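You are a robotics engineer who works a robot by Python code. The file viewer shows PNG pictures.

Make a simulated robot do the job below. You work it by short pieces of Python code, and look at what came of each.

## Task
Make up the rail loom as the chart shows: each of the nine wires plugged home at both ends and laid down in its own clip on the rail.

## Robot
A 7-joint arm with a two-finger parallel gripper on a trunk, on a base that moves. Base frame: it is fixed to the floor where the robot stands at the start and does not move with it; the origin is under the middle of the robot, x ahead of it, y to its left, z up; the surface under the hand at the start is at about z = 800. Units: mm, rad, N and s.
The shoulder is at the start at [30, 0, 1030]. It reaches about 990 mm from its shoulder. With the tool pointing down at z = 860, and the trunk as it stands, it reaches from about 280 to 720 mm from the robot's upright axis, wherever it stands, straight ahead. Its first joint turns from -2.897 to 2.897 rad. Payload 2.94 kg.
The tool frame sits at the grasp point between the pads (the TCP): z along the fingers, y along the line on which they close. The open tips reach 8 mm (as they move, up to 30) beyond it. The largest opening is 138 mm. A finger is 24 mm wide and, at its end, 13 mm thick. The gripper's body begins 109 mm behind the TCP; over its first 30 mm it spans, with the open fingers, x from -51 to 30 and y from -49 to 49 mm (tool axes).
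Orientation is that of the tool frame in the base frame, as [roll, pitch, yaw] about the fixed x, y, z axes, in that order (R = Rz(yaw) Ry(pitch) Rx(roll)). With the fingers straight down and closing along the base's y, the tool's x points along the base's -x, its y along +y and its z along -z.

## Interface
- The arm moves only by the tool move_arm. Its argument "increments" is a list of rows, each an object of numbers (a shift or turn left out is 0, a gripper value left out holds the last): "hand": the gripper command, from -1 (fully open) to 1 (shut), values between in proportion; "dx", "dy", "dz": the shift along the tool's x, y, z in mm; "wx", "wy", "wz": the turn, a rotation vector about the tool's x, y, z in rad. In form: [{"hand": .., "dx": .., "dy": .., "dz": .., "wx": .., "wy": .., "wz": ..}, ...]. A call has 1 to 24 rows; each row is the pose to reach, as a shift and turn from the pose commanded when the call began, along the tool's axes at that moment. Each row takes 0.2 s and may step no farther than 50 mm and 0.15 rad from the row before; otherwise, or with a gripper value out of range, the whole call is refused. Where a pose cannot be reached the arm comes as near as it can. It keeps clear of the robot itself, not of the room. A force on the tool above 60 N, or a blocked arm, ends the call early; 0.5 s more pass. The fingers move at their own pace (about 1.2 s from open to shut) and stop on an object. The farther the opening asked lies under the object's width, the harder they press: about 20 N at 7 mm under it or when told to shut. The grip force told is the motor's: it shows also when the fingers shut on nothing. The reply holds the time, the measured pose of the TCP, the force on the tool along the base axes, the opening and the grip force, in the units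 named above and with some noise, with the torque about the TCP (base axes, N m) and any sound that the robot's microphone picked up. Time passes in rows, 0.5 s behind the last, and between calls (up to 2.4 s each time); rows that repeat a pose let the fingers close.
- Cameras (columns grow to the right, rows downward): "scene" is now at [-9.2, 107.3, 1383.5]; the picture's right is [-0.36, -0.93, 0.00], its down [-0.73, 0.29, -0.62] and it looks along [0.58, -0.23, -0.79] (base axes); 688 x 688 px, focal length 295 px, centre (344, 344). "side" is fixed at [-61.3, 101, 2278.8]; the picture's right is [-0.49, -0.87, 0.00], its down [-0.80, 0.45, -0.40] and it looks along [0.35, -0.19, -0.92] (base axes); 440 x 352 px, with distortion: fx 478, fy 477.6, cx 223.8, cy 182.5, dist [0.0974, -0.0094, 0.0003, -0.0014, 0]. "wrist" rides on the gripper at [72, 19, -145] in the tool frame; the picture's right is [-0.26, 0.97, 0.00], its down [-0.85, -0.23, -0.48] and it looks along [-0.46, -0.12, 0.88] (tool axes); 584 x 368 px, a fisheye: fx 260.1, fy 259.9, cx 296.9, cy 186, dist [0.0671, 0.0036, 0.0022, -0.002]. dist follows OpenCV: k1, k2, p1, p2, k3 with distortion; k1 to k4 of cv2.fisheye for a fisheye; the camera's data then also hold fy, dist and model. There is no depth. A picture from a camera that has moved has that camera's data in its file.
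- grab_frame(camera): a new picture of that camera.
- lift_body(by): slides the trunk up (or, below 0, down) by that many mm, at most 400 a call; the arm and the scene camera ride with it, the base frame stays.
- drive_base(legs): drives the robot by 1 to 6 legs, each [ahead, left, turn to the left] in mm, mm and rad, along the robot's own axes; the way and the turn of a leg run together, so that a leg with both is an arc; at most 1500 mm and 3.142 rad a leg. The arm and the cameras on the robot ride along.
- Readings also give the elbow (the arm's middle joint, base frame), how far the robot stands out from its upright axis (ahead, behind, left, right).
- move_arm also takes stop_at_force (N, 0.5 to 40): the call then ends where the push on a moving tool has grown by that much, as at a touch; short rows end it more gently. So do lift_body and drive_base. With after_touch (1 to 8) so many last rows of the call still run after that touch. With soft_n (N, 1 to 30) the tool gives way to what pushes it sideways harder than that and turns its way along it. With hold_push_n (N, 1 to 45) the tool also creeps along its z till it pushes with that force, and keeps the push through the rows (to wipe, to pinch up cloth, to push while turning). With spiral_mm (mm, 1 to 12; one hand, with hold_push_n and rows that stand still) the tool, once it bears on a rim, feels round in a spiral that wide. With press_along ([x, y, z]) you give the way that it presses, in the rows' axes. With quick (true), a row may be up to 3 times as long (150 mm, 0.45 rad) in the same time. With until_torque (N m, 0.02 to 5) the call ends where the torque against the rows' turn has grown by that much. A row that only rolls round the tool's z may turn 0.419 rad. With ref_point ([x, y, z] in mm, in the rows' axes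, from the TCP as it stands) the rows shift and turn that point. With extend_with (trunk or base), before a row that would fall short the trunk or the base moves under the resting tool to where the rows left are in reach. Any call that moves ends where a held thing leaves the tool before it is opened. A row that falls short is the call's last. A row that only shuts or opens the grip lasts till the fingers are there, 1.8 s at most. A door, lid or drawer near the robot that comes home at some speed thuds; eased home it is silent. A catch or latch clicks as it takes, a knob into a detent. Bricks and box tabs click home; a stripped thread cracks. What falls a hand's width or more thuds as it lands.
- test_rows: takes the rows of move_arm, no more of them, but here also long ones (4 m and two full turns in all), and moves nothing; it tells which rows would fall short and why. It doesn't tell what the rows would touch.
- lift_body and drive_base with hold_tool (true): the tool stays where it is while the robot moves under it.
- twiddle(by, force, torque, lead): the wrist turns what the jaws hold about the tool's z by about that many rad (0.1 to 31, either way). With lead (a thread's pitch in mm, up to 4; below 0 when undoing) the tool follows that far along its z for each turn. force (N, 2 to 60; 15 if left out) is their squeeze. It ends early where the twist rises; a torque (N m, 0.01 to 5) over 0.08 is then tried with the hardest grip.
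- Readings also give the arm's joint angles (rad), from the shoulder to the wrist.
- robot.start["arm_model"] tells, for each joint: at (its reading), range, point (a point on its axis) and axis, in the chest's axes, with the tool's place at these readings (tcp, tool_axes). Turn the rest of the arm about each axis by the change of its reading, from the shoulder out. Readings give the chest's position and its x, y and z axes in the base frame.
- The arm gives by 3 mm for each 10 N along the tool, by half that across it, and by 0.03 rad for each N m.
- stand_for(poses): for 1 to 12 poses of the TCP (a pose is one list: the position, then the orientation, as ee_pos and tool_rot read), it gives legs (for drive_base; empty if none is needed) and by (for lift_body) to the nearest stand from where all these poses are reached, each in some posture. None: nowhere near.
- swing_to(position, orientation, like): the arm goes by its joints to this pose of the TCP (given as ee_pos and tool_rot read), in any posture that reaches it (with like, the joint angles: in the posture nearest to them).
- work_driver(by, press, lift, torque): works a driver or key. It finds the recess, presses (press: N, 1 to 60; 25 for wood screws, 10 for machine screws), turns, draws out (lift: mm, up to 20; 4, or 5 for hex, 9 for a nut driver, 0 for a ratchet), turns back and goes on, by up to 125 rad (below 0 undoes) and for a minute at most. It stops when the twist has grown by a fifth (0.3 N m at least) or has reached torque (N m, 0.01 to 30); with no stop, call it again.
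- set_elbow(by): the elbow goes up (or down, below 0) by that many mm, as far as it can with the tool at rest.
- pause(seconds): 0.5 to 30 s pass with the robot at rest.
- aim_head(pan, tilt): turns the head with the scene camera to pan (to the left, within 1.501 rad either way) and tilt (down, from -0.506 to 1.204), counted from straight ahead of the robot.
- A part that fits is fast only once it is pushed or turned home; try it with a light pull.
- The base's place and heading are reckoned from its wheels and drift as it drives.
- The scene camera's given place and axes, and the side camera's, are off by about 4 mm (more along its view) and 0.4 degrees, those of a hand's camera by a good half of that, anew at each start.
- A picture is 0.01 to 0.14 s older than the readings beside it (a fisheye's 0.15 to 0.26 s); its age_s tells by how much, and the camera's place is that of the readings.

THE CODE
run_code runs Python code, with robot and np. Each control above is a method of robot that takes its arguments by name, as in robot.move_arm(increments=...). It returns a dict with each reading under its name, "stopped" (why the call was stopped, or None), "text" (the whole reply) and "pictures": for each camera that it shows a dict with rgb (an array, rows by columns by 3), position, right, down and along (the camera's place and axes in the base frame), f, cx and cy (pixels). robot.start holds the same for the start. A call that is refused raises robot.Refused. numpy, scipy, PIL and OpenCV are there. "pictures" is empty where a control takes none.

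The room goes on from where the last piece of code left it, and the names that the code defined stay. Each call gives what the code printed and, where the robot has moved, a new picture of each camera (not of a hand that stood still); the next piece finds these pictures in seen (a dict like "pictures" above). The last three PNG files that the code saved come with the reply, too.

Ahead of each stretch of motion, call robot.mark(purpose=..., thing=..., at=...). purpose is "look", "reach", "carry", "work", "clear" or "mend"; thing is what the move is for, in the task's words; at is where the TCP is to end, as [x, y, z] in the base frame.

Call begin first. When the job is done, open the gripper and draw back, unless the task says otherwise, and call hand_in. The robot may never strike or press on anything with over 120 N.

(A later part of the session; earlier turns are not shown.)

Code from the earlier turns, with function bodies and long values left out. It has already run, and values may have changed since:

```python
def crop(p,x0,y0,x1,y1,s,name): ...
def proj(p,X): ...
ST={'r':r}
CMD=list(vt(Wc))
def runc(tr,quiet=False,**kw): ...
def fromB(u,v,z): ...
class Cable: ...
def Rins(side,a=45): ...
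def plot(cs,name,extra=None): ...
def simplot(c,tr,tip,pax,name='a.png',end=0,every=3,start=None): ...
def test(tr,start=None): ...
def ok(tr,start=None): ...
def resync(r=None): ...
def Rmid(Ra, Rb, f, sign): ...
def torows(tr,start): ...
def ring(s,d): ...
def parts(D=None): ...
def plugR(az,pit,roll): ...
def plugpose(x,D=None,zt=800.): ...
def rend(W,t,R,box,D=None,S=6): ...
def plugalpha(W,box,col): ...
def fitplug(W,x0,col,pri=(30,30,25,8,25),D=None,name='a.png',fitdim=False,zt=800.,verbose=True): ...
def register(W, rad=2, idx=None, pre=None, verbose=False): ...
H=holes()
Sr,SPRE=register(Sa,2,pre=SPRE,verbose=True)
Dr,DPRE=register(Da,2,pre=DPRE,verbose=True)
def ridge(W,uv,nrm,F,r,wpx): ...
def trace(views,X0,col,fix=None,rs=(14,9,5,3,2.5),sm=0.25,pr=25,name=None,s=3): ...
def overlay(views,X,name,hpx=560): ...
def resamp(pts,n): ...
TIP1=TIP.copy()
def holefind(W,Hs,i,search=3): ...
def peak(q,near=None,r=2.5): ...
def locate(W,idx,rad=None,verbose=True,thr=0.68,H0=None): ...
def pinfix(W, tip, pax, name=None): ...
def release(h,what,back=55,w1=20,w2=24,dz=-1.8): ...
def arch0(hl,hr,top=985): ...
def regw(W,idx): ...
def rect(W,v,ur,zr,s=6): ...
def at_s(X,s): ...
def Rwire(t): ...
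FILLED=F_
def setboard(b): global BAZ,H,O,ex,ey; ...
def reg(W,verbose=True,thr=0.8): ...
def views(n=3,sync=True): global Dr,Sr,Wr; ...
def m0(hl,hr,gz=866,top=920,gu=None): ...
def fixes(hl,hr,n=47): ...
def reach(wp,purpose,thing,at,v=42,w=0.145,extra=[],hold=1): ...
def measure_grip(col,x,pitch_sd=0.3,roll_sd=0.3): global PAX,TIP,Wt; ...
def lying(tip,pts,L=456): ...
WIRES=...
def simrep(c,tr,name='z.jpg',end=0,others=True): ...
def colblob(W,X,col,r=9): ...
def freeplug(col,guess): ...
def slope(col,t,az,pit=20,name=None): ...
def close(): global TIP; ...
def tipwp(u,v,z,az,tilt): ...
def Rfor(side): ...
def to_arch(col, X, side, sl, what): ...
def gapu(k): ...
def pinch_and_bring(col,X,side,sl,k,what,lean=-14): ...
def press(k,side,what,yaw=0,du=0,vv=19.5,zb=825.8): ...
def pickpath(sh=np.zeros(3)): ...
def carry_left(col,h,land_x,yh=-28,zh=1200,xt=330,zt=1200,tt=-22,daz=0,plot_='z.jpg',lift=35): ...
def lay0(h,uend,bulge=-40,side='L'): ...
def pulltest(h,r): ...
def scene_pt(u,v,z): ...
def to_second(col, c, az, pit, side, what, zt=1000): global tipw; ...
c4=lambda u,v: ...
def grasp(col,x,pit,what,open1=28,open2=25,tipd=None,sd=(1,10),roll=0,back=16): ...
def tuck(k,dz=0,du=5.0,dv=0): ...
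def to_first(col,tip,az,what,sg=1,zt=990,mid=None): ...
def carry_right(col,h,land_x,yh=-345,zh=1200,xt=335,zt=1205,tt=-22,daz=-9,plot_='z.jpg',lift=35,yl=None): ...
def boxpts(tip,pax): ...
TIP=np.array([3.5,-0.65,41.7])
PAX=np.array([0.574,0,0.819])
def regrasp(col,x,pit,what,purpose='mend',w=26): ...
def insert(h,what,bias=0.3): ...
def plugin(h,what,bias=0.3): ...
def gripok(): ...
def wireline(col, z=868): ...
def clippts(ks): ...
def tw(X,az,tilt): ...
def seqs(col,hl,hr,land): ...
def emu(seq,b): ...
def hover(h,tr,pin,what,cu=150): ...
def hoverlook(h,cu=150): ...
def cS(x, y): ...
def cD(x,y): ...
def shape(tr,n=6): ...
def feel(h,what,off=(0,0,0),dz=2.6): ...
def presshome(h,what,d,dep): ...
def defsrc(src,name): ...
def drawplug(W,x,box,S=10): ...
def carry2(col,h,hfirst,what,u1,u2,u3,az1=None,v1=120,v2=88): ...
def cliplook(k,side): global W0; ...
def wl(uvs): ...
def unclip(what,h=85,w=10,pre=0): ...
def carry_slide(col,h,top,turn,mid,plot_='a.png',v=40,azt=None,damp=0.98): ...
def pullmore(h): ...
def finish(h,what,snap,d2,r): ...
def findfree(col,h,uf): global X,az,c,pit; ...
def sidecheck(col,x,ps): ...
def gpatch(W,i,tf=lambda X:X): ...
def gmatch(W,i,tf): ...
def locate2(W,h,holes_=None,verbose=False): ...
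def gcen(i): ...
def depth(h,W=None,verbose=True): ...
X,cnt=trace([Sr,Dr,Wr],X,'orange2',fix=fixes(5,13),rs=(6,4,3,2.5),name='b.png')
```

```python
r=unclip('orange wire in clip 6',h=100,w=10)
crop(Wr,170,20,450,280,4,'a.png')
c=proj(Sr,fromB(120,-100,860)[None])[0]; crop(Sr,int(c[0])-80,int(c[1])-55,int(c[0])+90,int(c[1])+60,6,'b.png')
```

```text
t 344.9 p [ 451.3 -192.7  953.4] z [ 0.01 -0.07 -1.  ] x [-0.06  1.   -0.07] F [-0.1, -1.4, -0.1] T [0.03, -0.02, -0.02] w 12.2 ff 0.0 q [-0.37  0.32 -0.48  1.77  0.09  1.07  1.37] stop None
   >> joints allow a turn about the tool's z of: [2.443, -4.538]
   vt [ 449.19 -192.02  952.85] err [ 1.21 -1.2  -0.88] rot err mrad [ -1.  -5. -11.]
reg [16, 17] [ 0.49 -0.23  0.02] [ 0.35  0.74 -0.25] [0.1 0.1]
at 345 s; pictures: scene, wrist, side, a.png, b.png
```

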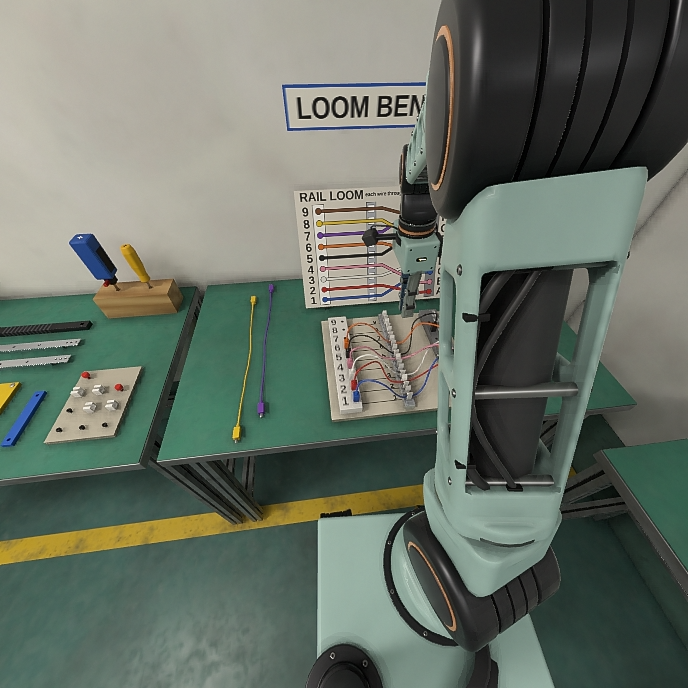

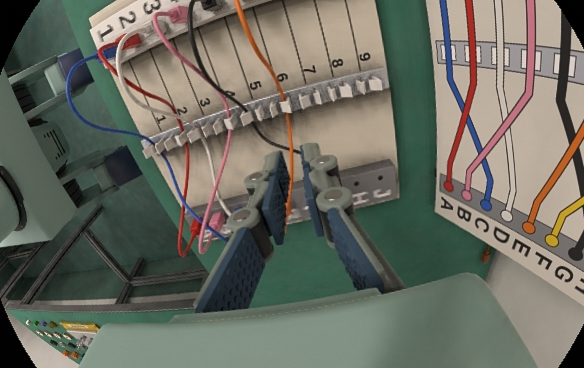

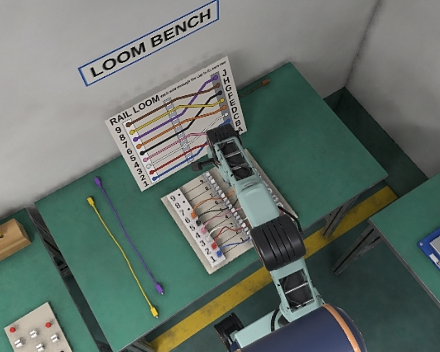

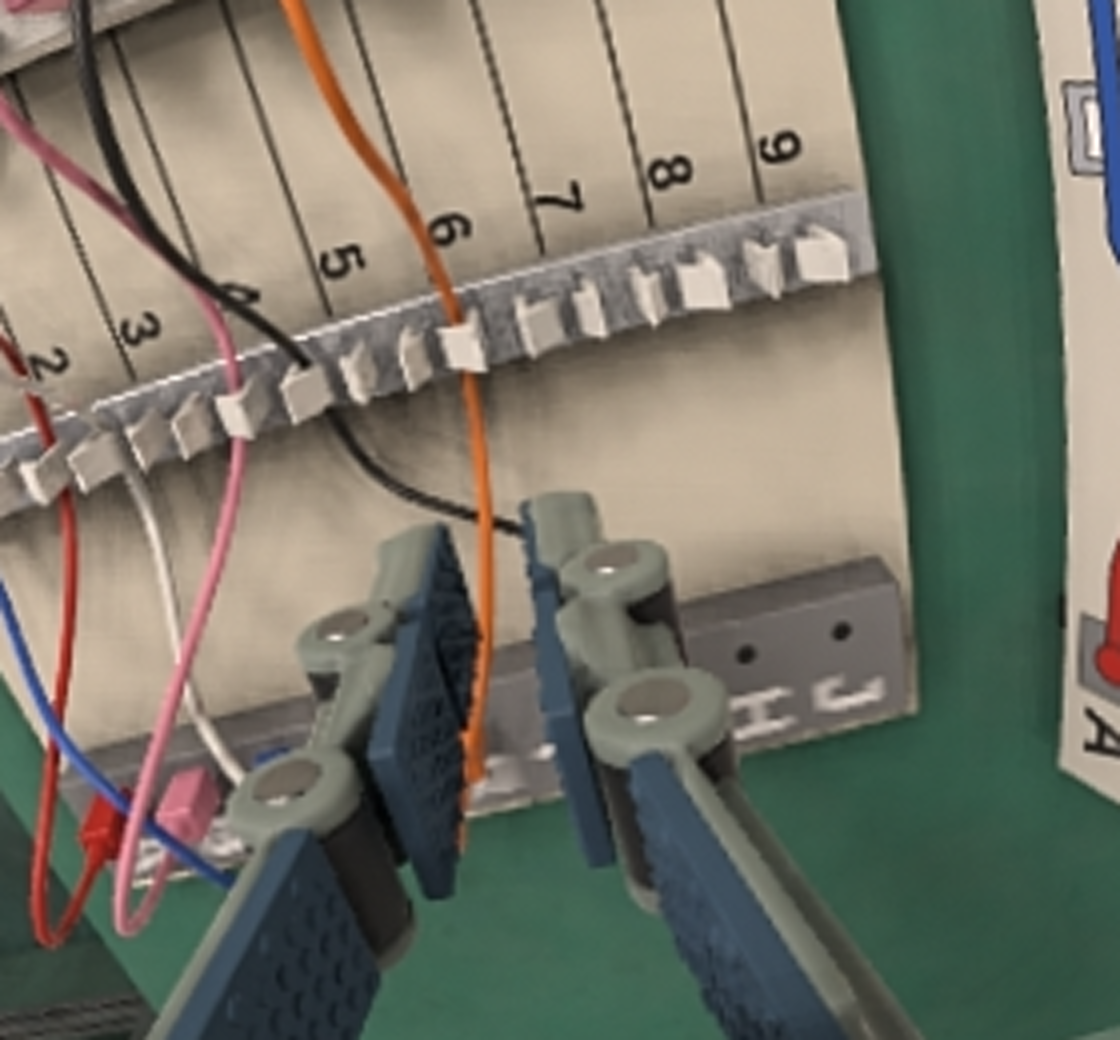

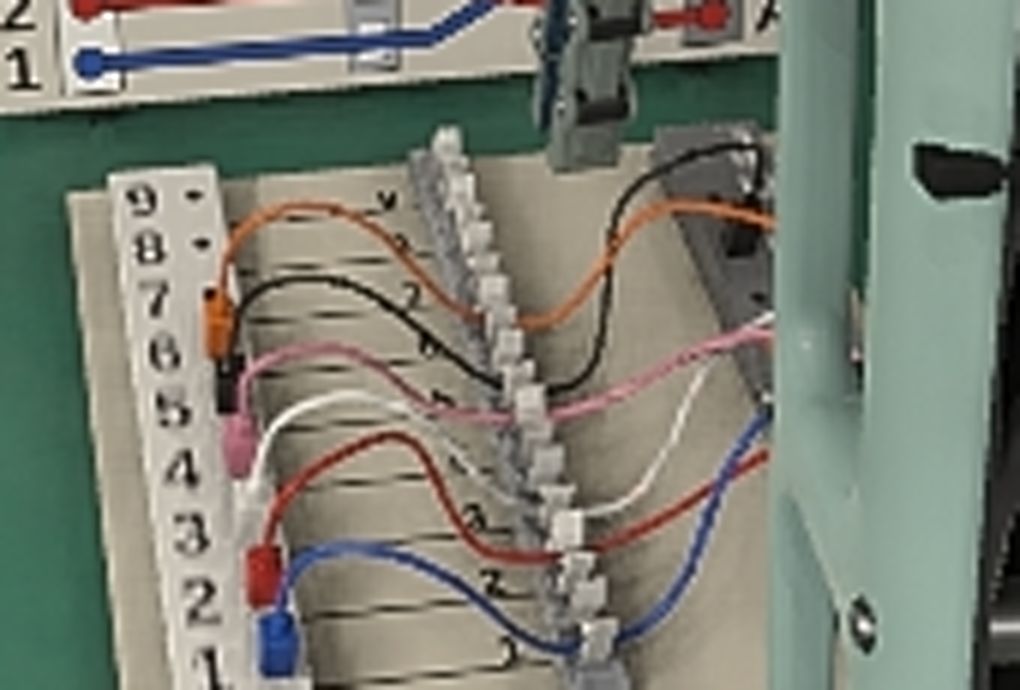

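```python
import inspect
views()
crop(Sr,0,0,688,688,1.6,'a.png'); crop(Dr,0,0,440,352,2.6,'b.png'); crop(Wr,0,0,584,368,2,'c.png')
```

```text
reg [16, 17] [ 0.49 -0.24  0.02] [ 0.36  0.75 -0.26] [0.1 0.1]
at 345 s; pictures: a.png, b.png, c.png
```

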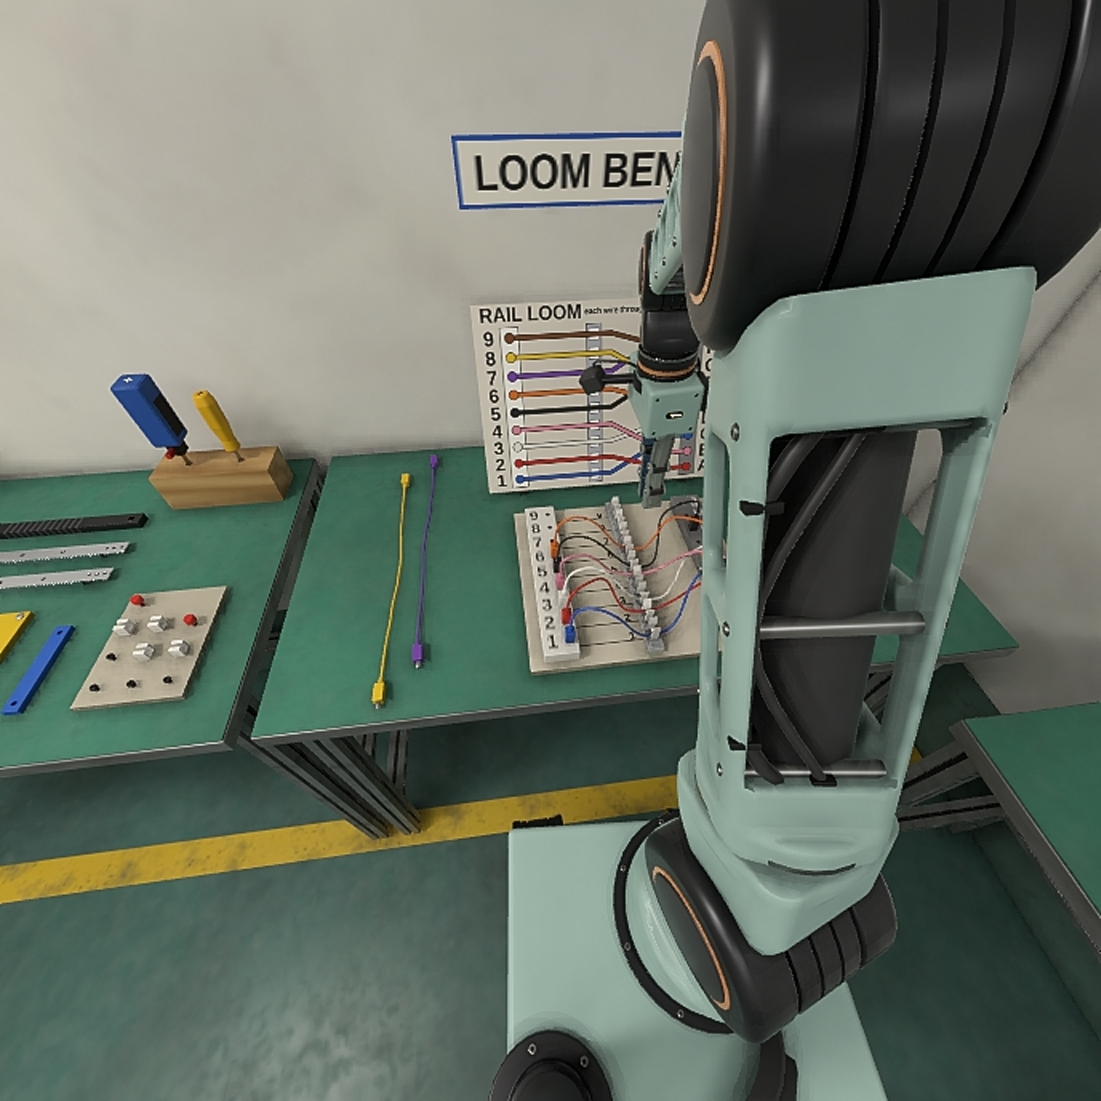

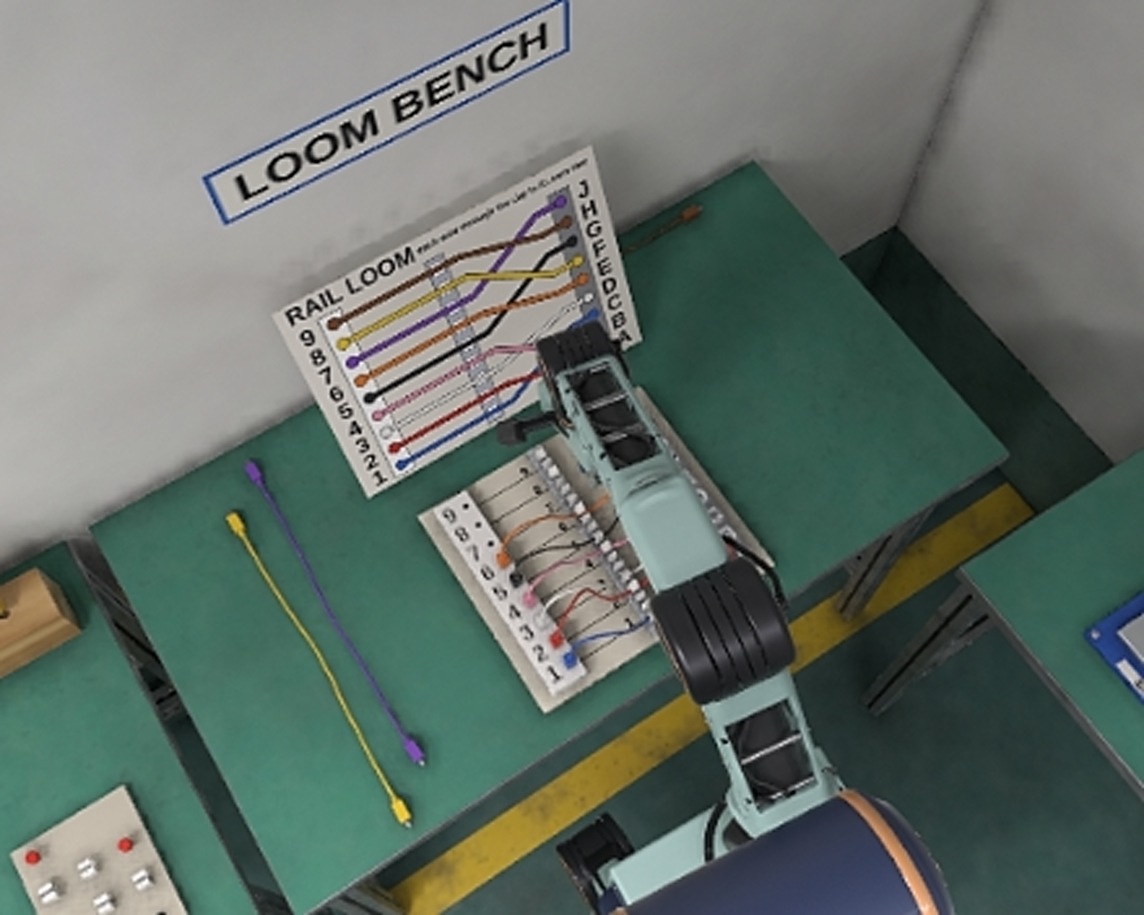

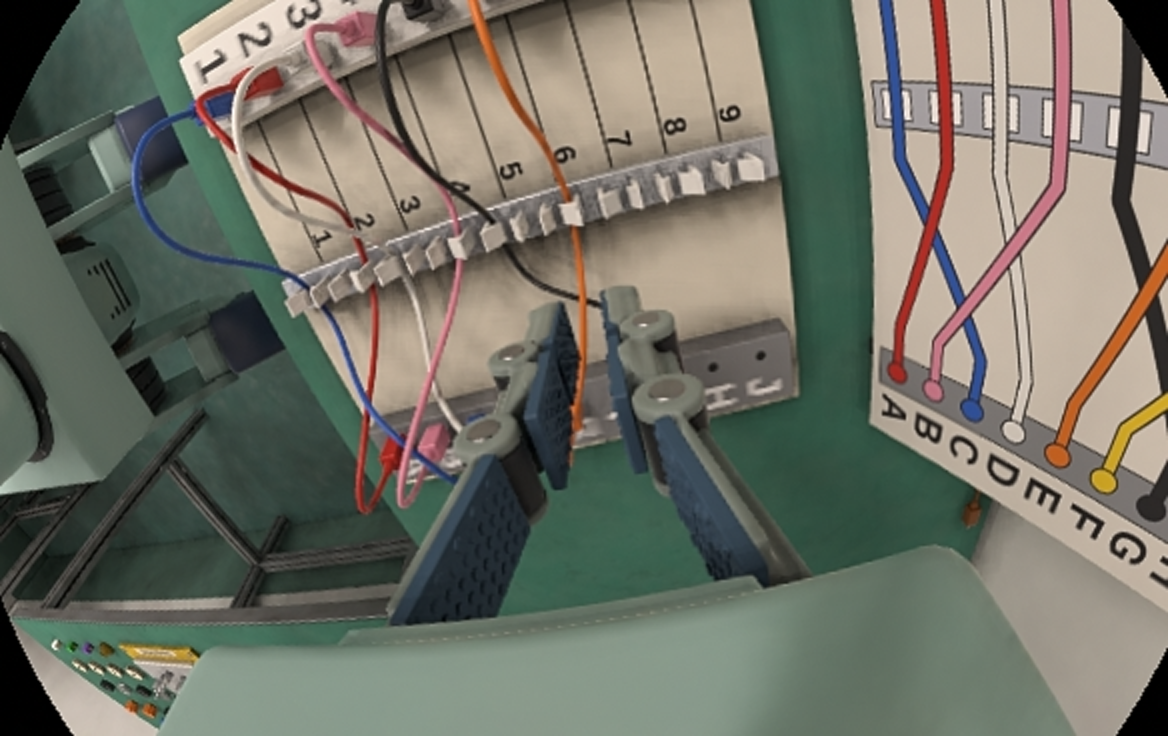

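```python
out=to_first('purple',np.array(WIRES['purple'][0]),188,'purple wire, near plug',sg=-1,zt=992)
print(out, ST['r']['elbow'] if 'r' in ST else None)
```

```text
t 348.3 p [302.1 141.7 870.8] z [-0.64 -0.09 -0.76] x [-0.76 -0.1   0.65] F [-0.3, -0.2, 0.1] T [0.02, -0.03, -0.01] w 33.1 ff 0.1 q [-0.55  0.79  0.05  1.4   0.26  1.59  0.38] stop None
   >> joints allow a turn about the tool's z of: [3.142, -4.363]
   vt [302.23 142.23 870.67] err [-5.59  0.2   1.42] rot err mrad [-1.  5. -5.]
reg: too few holes
plug tip [266.15 135.77 806.35] az,pitch,roll [186.7    0.04   1.11] dims [] cost 0.54
(array([266.15, 135.77, 806.35]), array([[-0.99,  0.12, -0.  ],
       [-0.12, -0.99,  0.02],
       [-0.  ,  0.02,  1.  ]]), array([266.15, 135.77, 186.7 ,   0.04,   1.11])) [228.4, -5.9, 1253.9]
at 348 s; pictures: scene, wrist, side, a.png, b.png
```

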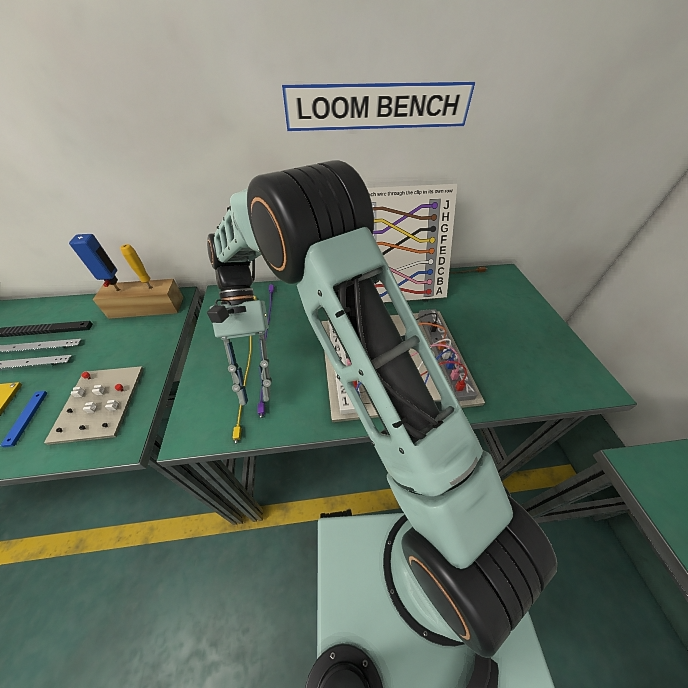

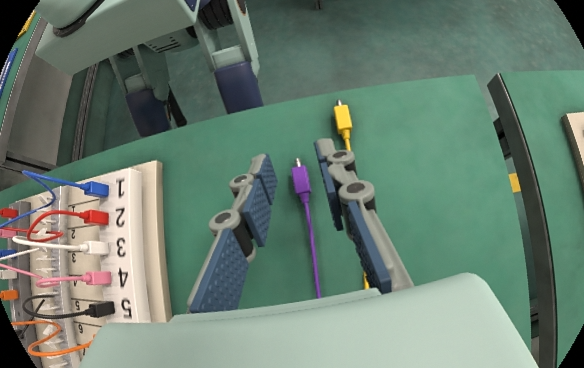

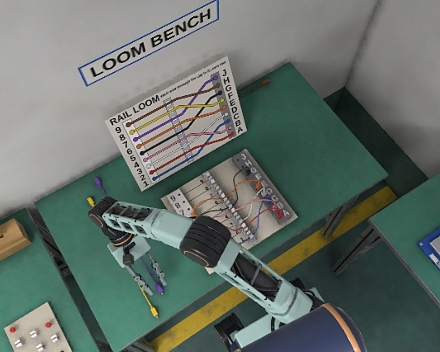

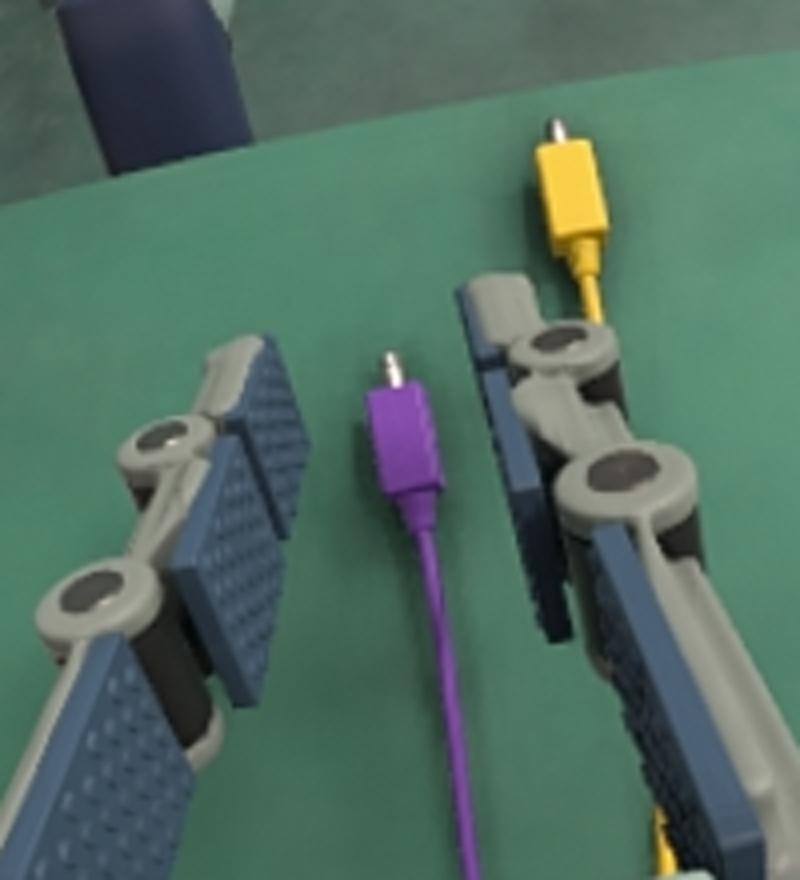

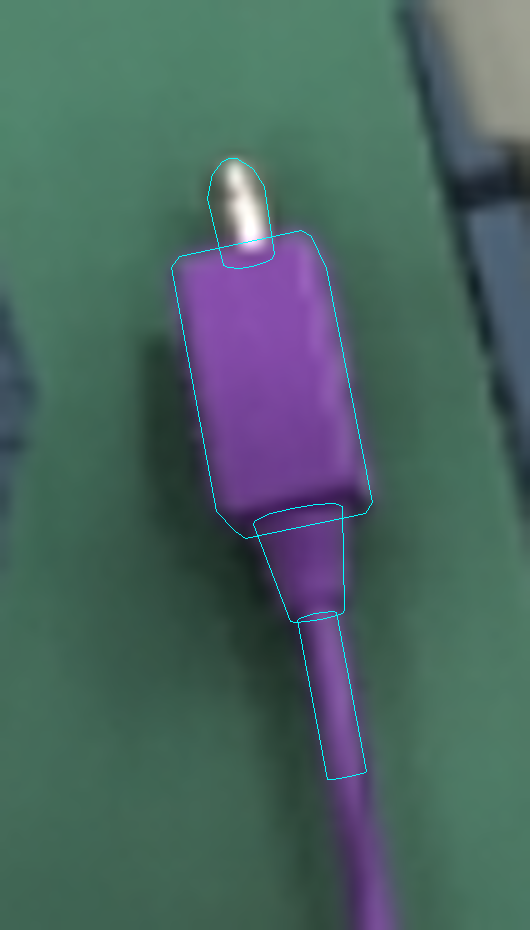

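```python
x=grasp('purple',out[2],0,'purple wire, near plug',tipd=TIP1,sd=(0.3,0.3))
print(TIP,PAX,gripok())
if gripok(): r=close(); print(TIP,PAX)
```

```text
plug tip [266.15 135.77 806.35] az,pitch,roll [186.7    0.     1.11] dims [] cost 0.54
apex [[27.0, 183.0, 802.0], [26.0, 196.0, 802.0], [25.0, 218.0, 802.0], [25.0, 231.0, 802.0]]
t 350.0 p [309.1 140.8 832.2] z [-0.7  -0.09 -0.71] x [-0.7  -0.08  0.71] F [-0.2, 0.6, -1.0] T [0.02, 0.0, -0.06] w 25.1 ff 0.1 q [-0.53  0.93  0.05  1.31  0.27  1.63  0.37] stop None
   >> joints allow a turn about the tool's z of: [3.142, -4.189]
   vt [311.39 139.06 833.05] err [ 4.08 -2.22  1.94] rot err mrad [-4.  1.  0.]
plug tip [266.64 133.64 806.43] az,pitch,roll [187.43   0.36   2.69] dims [] cost 0.86
tip in tool [12.71 -1.62 50.6 ] axis [ 0.7  -0.01  0.71] along 44.76446001050218 across -26.785627786448966
[12.71 -0.6  50.6 ] [0.7  0.   0.71] False
at 350 s; pictures: scene, wrist, side, b.png
```

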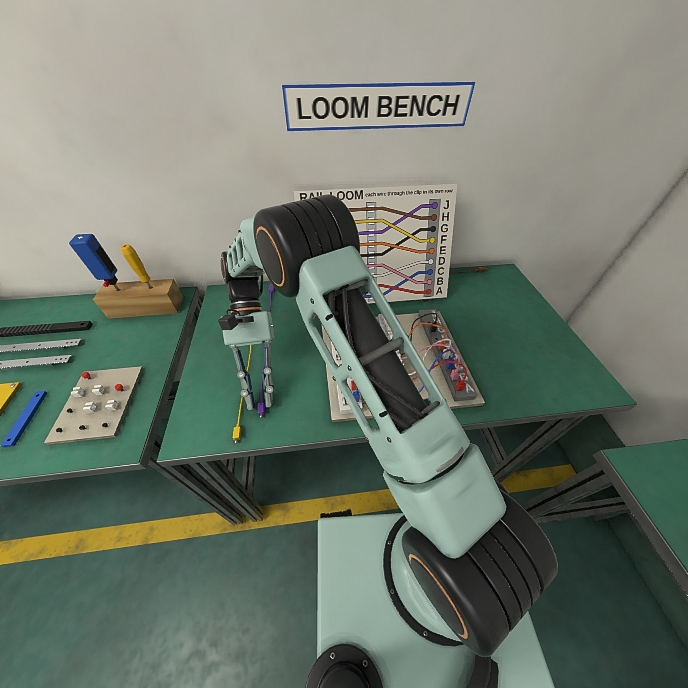

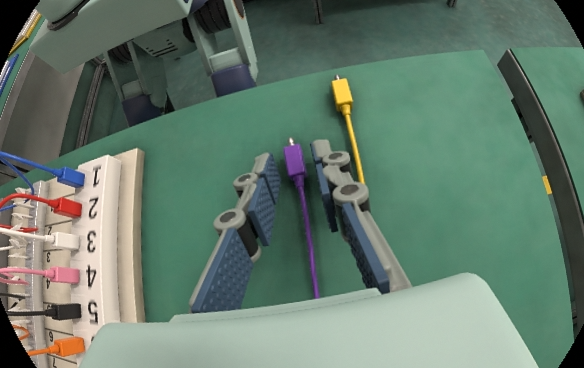

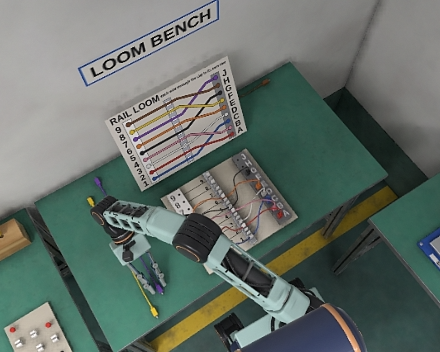

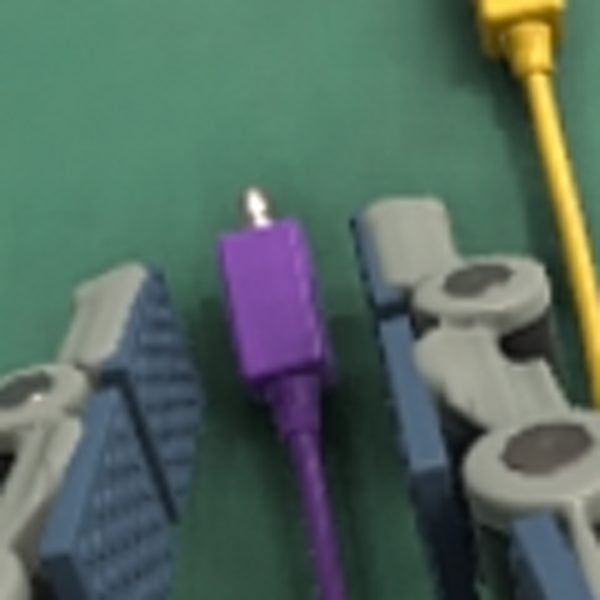

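```python
R=CMD[1]; d=R@(np.array([12.71,-1.62,50.6])-TIP1); print(d)
d[2]=max(d[2],-1.6)
r=runc([(CMD[0]+d,R,22)],quiet=True); print(r['ft_force'])
x=measure_grip('purple',np.array([266.6,133.6,187.4,0,0]),0.3,0.3); print(gripok())
if gripok(): r=close(); print(TIP,PAX)
```

```text
[-3.11 -1.33 -2.04]
[0.1, 0.2, 0.4]
plug tip [265.64 134.2  806.48] az,pitch,roll [187.59   0.12   2.67] dims [] cost 0.87
tip in tool [12.73 -0.84 47.7 ] axis [ 0.71 -0.01  0.71] along 42.725400470983566 across -24.729414610441886
True
t 351.4 p [307.5 138.9 830.1] z [-0.7  -0.09 -0.71] x [-0.7  -0.08  0.71] F [0.0, -1.4, 0.6] T [-0.01, 0.0, 0.0] w 13.3 ff 20.0 q [-0.53  0.92  0.05  1.32  0.27  1.62  0.36] stop None
   >> mean force: [0.1, 0.17, 0.11]
   >> joints allow a turn about the tool's z of: [3.142, -4.189]
   vt [308.42 138.72 831.08] err [ 4.22 -1.22  1.57] rot err mrad [-4.  0.  3.]
pin px shift along,across -0.5 -0.13 width px 5.9 -> [12.37 -0.72 47.58]
[12.37 -0.72 47.58] [0.71 0.   0.71]
at 351 s; pictures: scene, wrist, side, b.png
```

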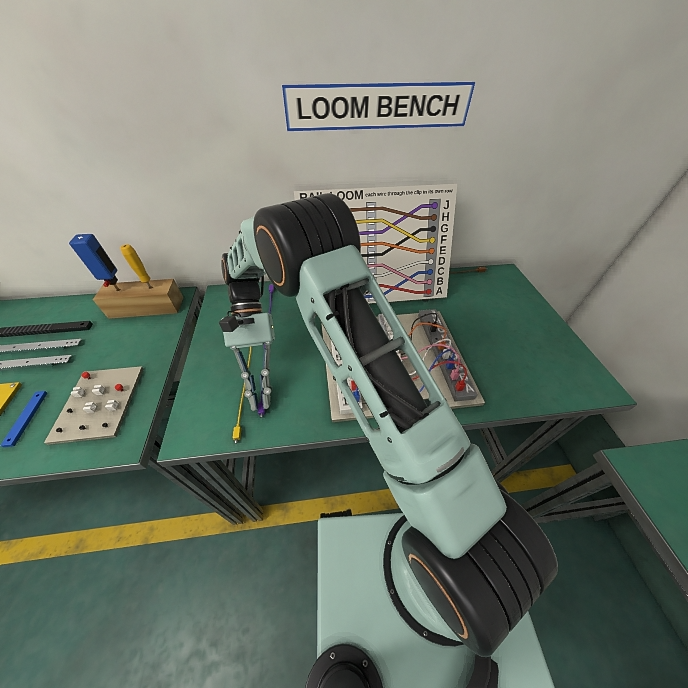

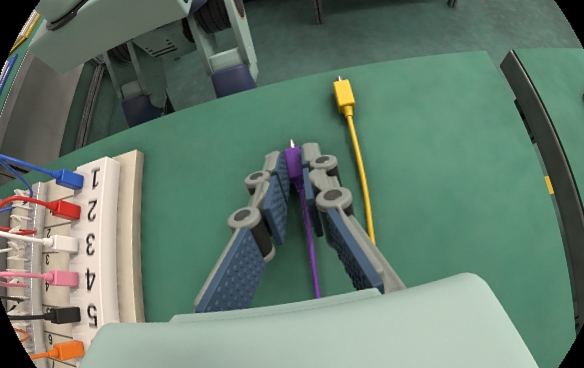

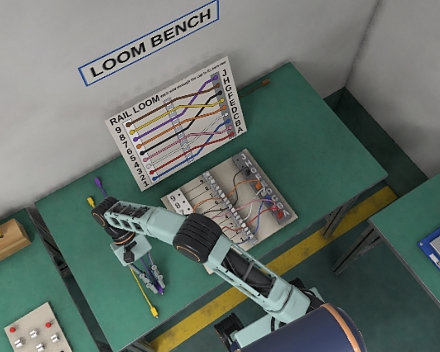

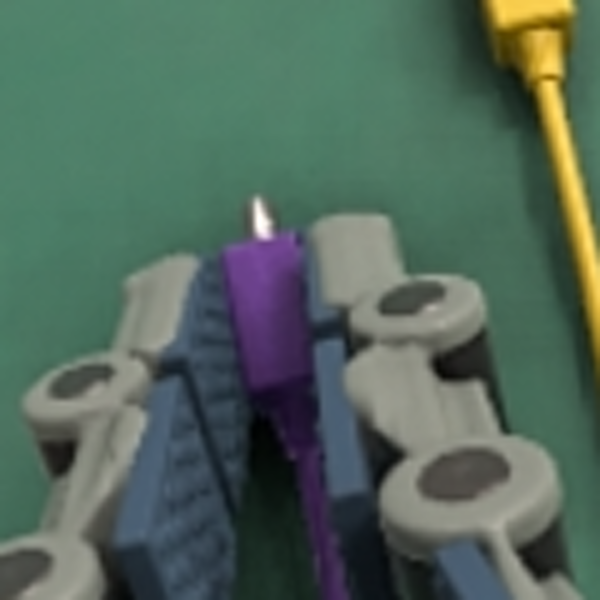

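```python
print(H[17])
tr,good,pin=carry_slide('purple',17,(385,118,1162),(505,-45,1161),(528,-178,1090),azt=205,plot_='a.png',v=38)
```

```text
[ 539.57 -281.36  830.7 ]
every row is in reach 29
 tip track [(718, 161, 6), (708, 159, 7), (695, 159, 7), (677, 158, 5), (645, 156, 1), (582, 153, 1), (564, 153, 1), (564, 153, 1), (564, 153, 1), (546, 106, 1), (544, 100, 1), (544, 100, 1), (543, 84, 1), (543, 75, 3), (543, 75, 3), (543, 75, 3)]
 free plug [544.  56. 808.] dir 89.0 u at L strip, rail, R strip 259.0 251.0 242.0
at 351 s; pictures: scene, wrist, side, a.png
```

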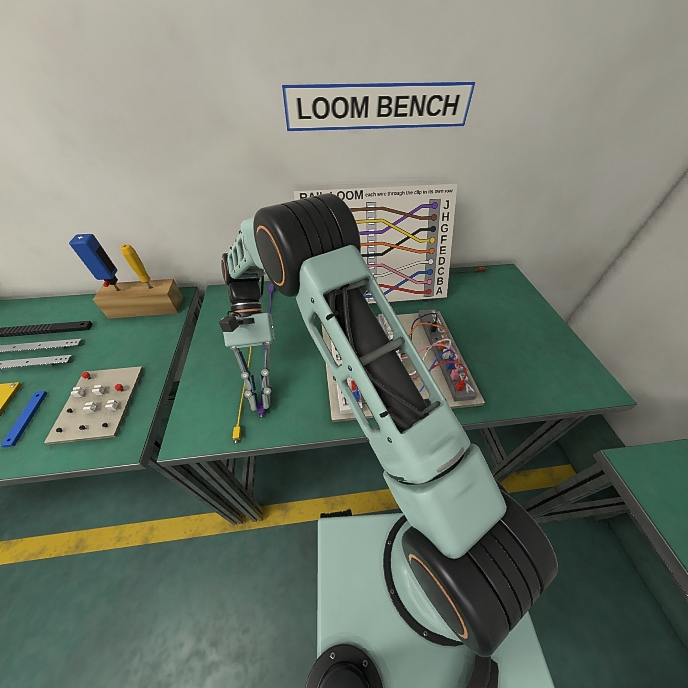

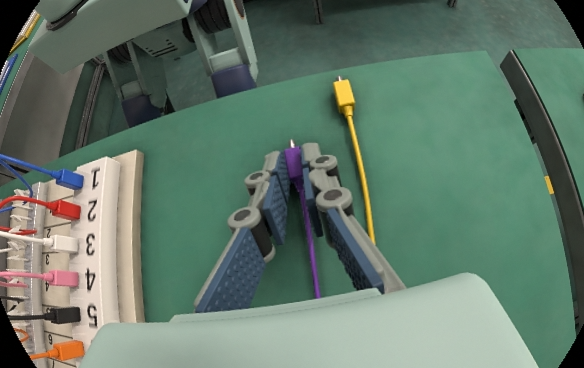

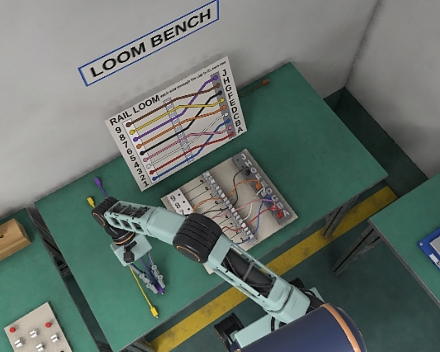

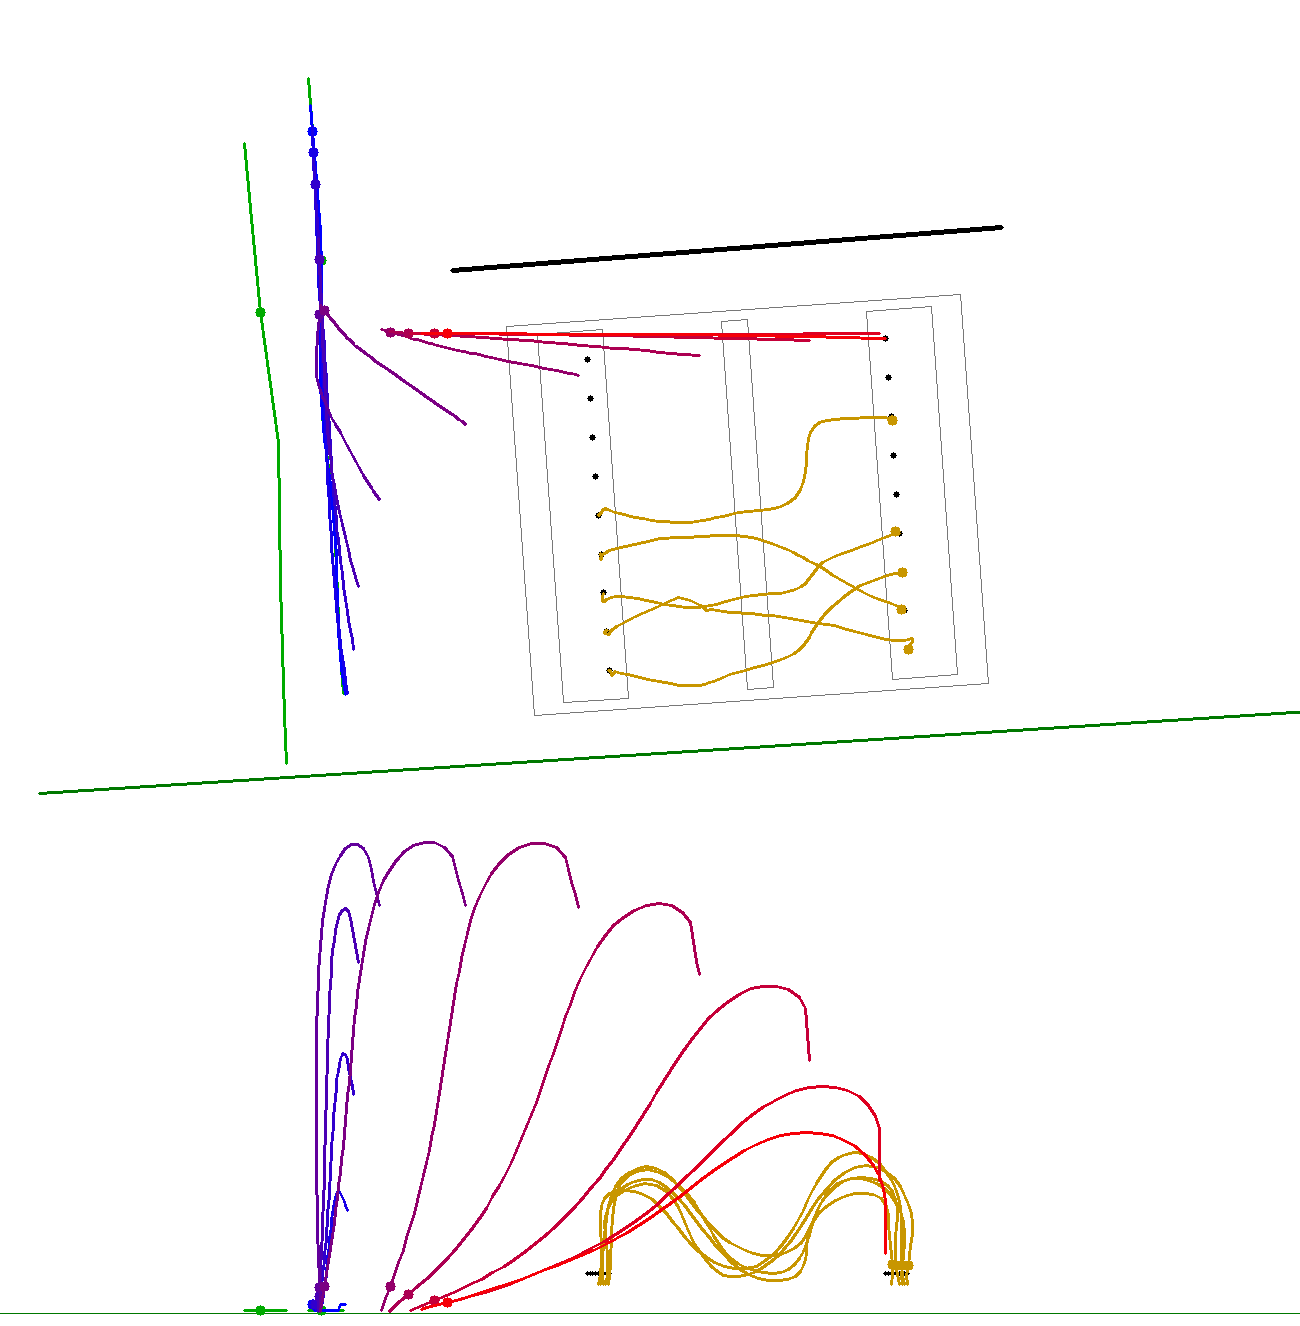

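```python
tr,good,pin=carry_slide('purple',17,(372,118,1162),(488,-45,1161),(520,-178,1090),azt=205,plot_=None or 'z.jpg',v=38)
if good:
    r=hover(17,tr,pin,'purple wire, first plug to socket J',cu=200); print(r['elbow']); WIRES.pop('purple')
```

```text
every row is in reach 29
 tip track [(718, 161, 6), (708, 159, 7), (694, 159, 7), (674, 158, 5), (638, 156, 1), (568, 153, 1), (549, 153, 1), (549, 153, 1), (549, 152, 1), (530, 106, 1), (528, 101, 1), (528, 101, 1), (528, 84, 1), (528, 74, 3), (528, 74, 3), (528, 75, 3)]
 free plug [530.  56. 808.] dir 92.0 u at L strip, rail, R strip 250.0 247.0 241.0
t 359.6 p [ 538.8 -311.   890.8] z [-0.05  0.7  -0.71] x [ 0.04 -0.71 -0.7 ] F [-0.3, -0.6, -0.4] T [0.0, -0.01, -0.05] w 13.3 ff 19.8 q [ 1.01  1.58  1.78  0.95 -0.91  1.78 -1.55] stop None
   >> joints allow a turn about the tool's z of: [5.061, -1.571]
   vt [ 539.24 -310.75  891.3 ] err [-1.35 -4.49  3.21] rot err mrad [-9.  2. -7.]
reg [14, 16, 17] [ 0.04 -0.78 -0.2 ] [ 0.72  0.34 -1.83] [0.1 0.1 0.1]
shift [1.73 0.55 1.06] {'g12': 0.1, 'g13': 0.1, 'g14': 0.1, 'g15': 0.0, 'g16': 0.1, 'g17': 0.1, 'h14': 0.1, 'h16': 0.1, 'h17': 0.0}
[  3.02   5.41 -16.93]
[209.1, -443.8, 1030.3]
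at 360 s; pictures: scene, wrist, side, a.png, b.png, c.png
```

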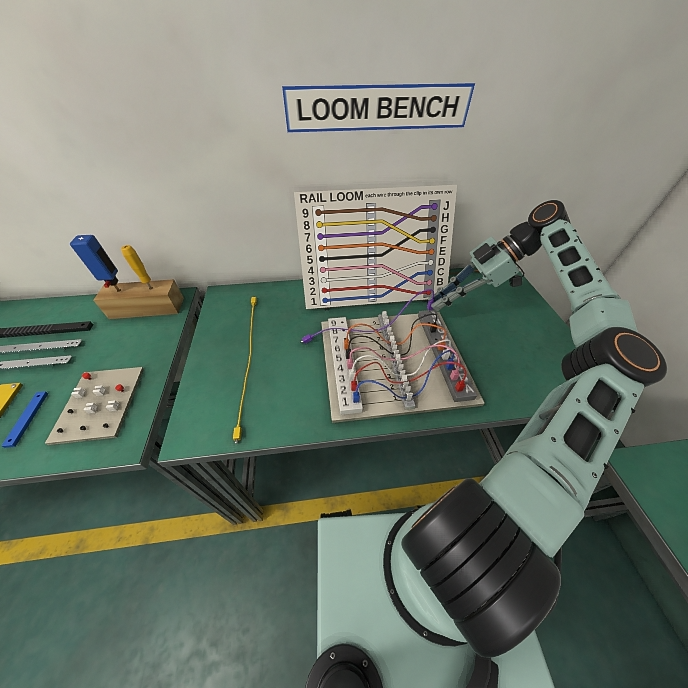

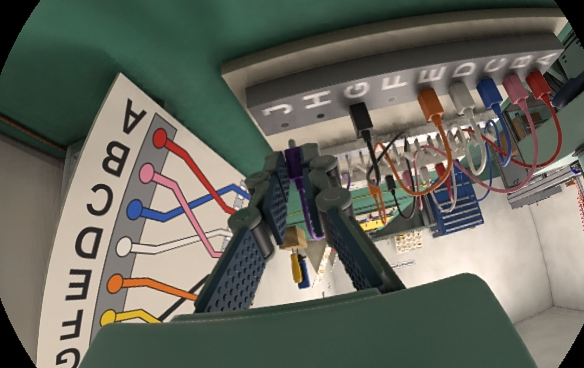

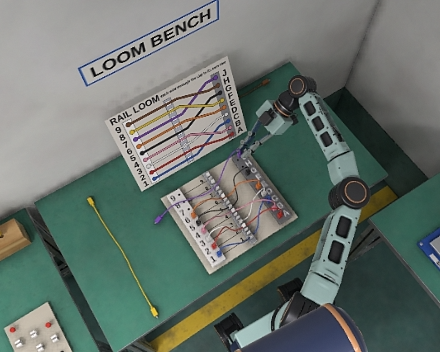

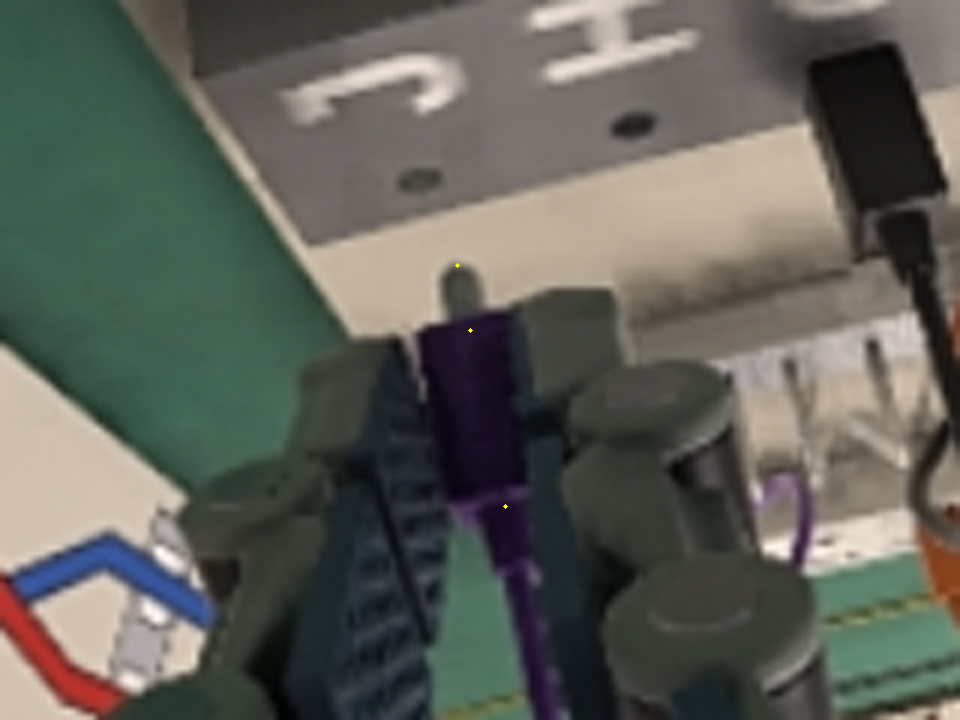

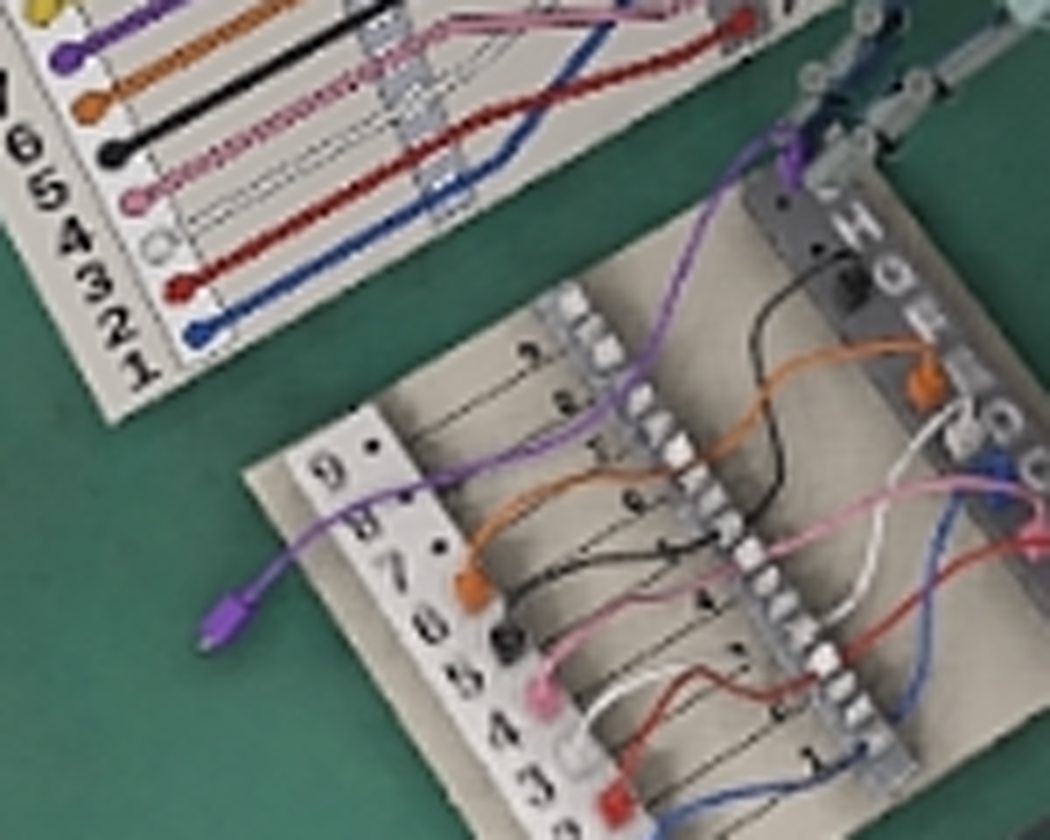

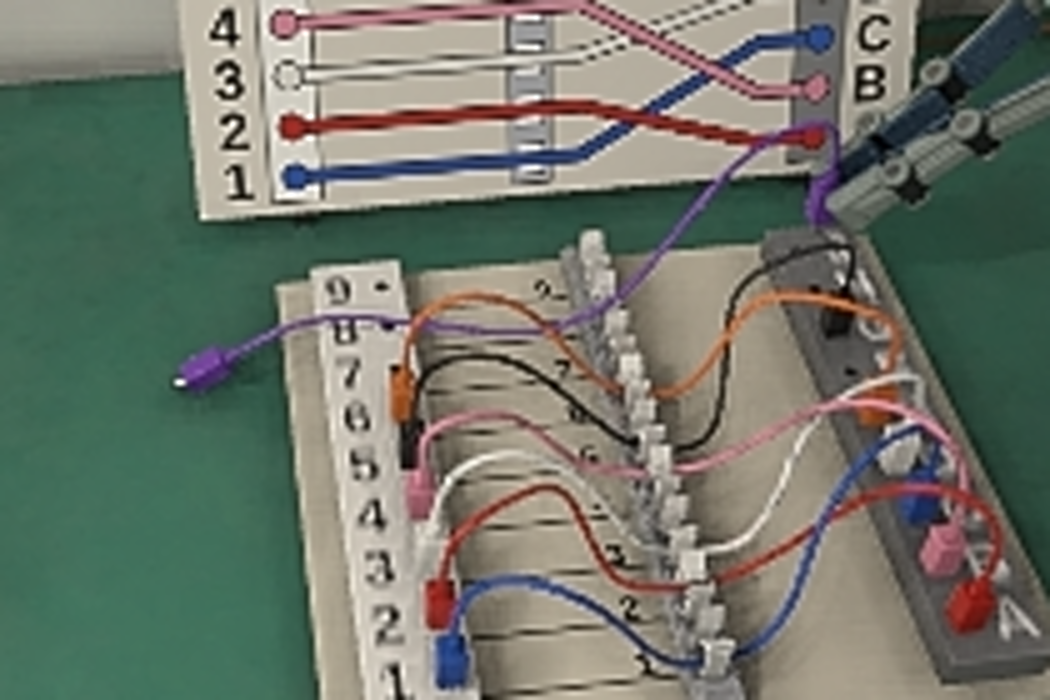

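```python
okk=plugin(17,'purple wire, first plug in socket J'); print(okk, FILLED)
```

```text
d [  3.04   5.11 -16.94]
d1 [ 0.78 -1.22 -3.66]
in [1.3, 0.7, 5.8] [0.09 0.75 3.21]
t 363.6 p [ 542.1 -306.5  862.7] z [-0.04  0.71 -0.7 ] x [ 0.04 -0.7  -0.71] F [-1.2, -0.1, 15.0] T [0.25, 0.07, 0.01] w 13.3 ff 19.8 q [ 1.    1.62  1.77  0.94 -0.93  1.76 -1.57] stop None
   >> joints allow a turn about the tool's z of: [5.061, -1.396]
   >> heard: snap
   vt [ 541.85 -307.16  863.48] err [-1.13 -0.43  5.07] rot err mrad [13. -2.  2.]
snap True depth [0.09 0.79 9.8 ]
pull [-3.2, 0.6, -3.5] depth [ 0.16  0.59 10.04]
t 366.6 p [ 544.9 -343.3  903.4] z [-0.05  0.7  -0.71] x [ 0.05 -0.71 -0.71] F [0.3, -0.3, -0.9] T [0.02, -0.01, 0.03] w 23.3 ff 0.1 q [ 0.94  1.53  1.76  0.73 -0.9   1.88 -1.66] stop None
   >> joints allow a turn about the tool's z of: [4.887, -1.396]
   vt [ 544.58 -343.15  903.16] err [-0.96  2.06 -2.38] rot err mrad [ 7. -4.  2.]
reg [14, 16] [-0.69  0.1  -1.25] [ 0.33 -0.26 -0.28] [0.1 0.1]
True {0, 1, 2, 3, 4, 5, 9, 10, 11, 12, 13, 15, 17}
at 367 s; pictures: scene, wrist, side, a.png
```

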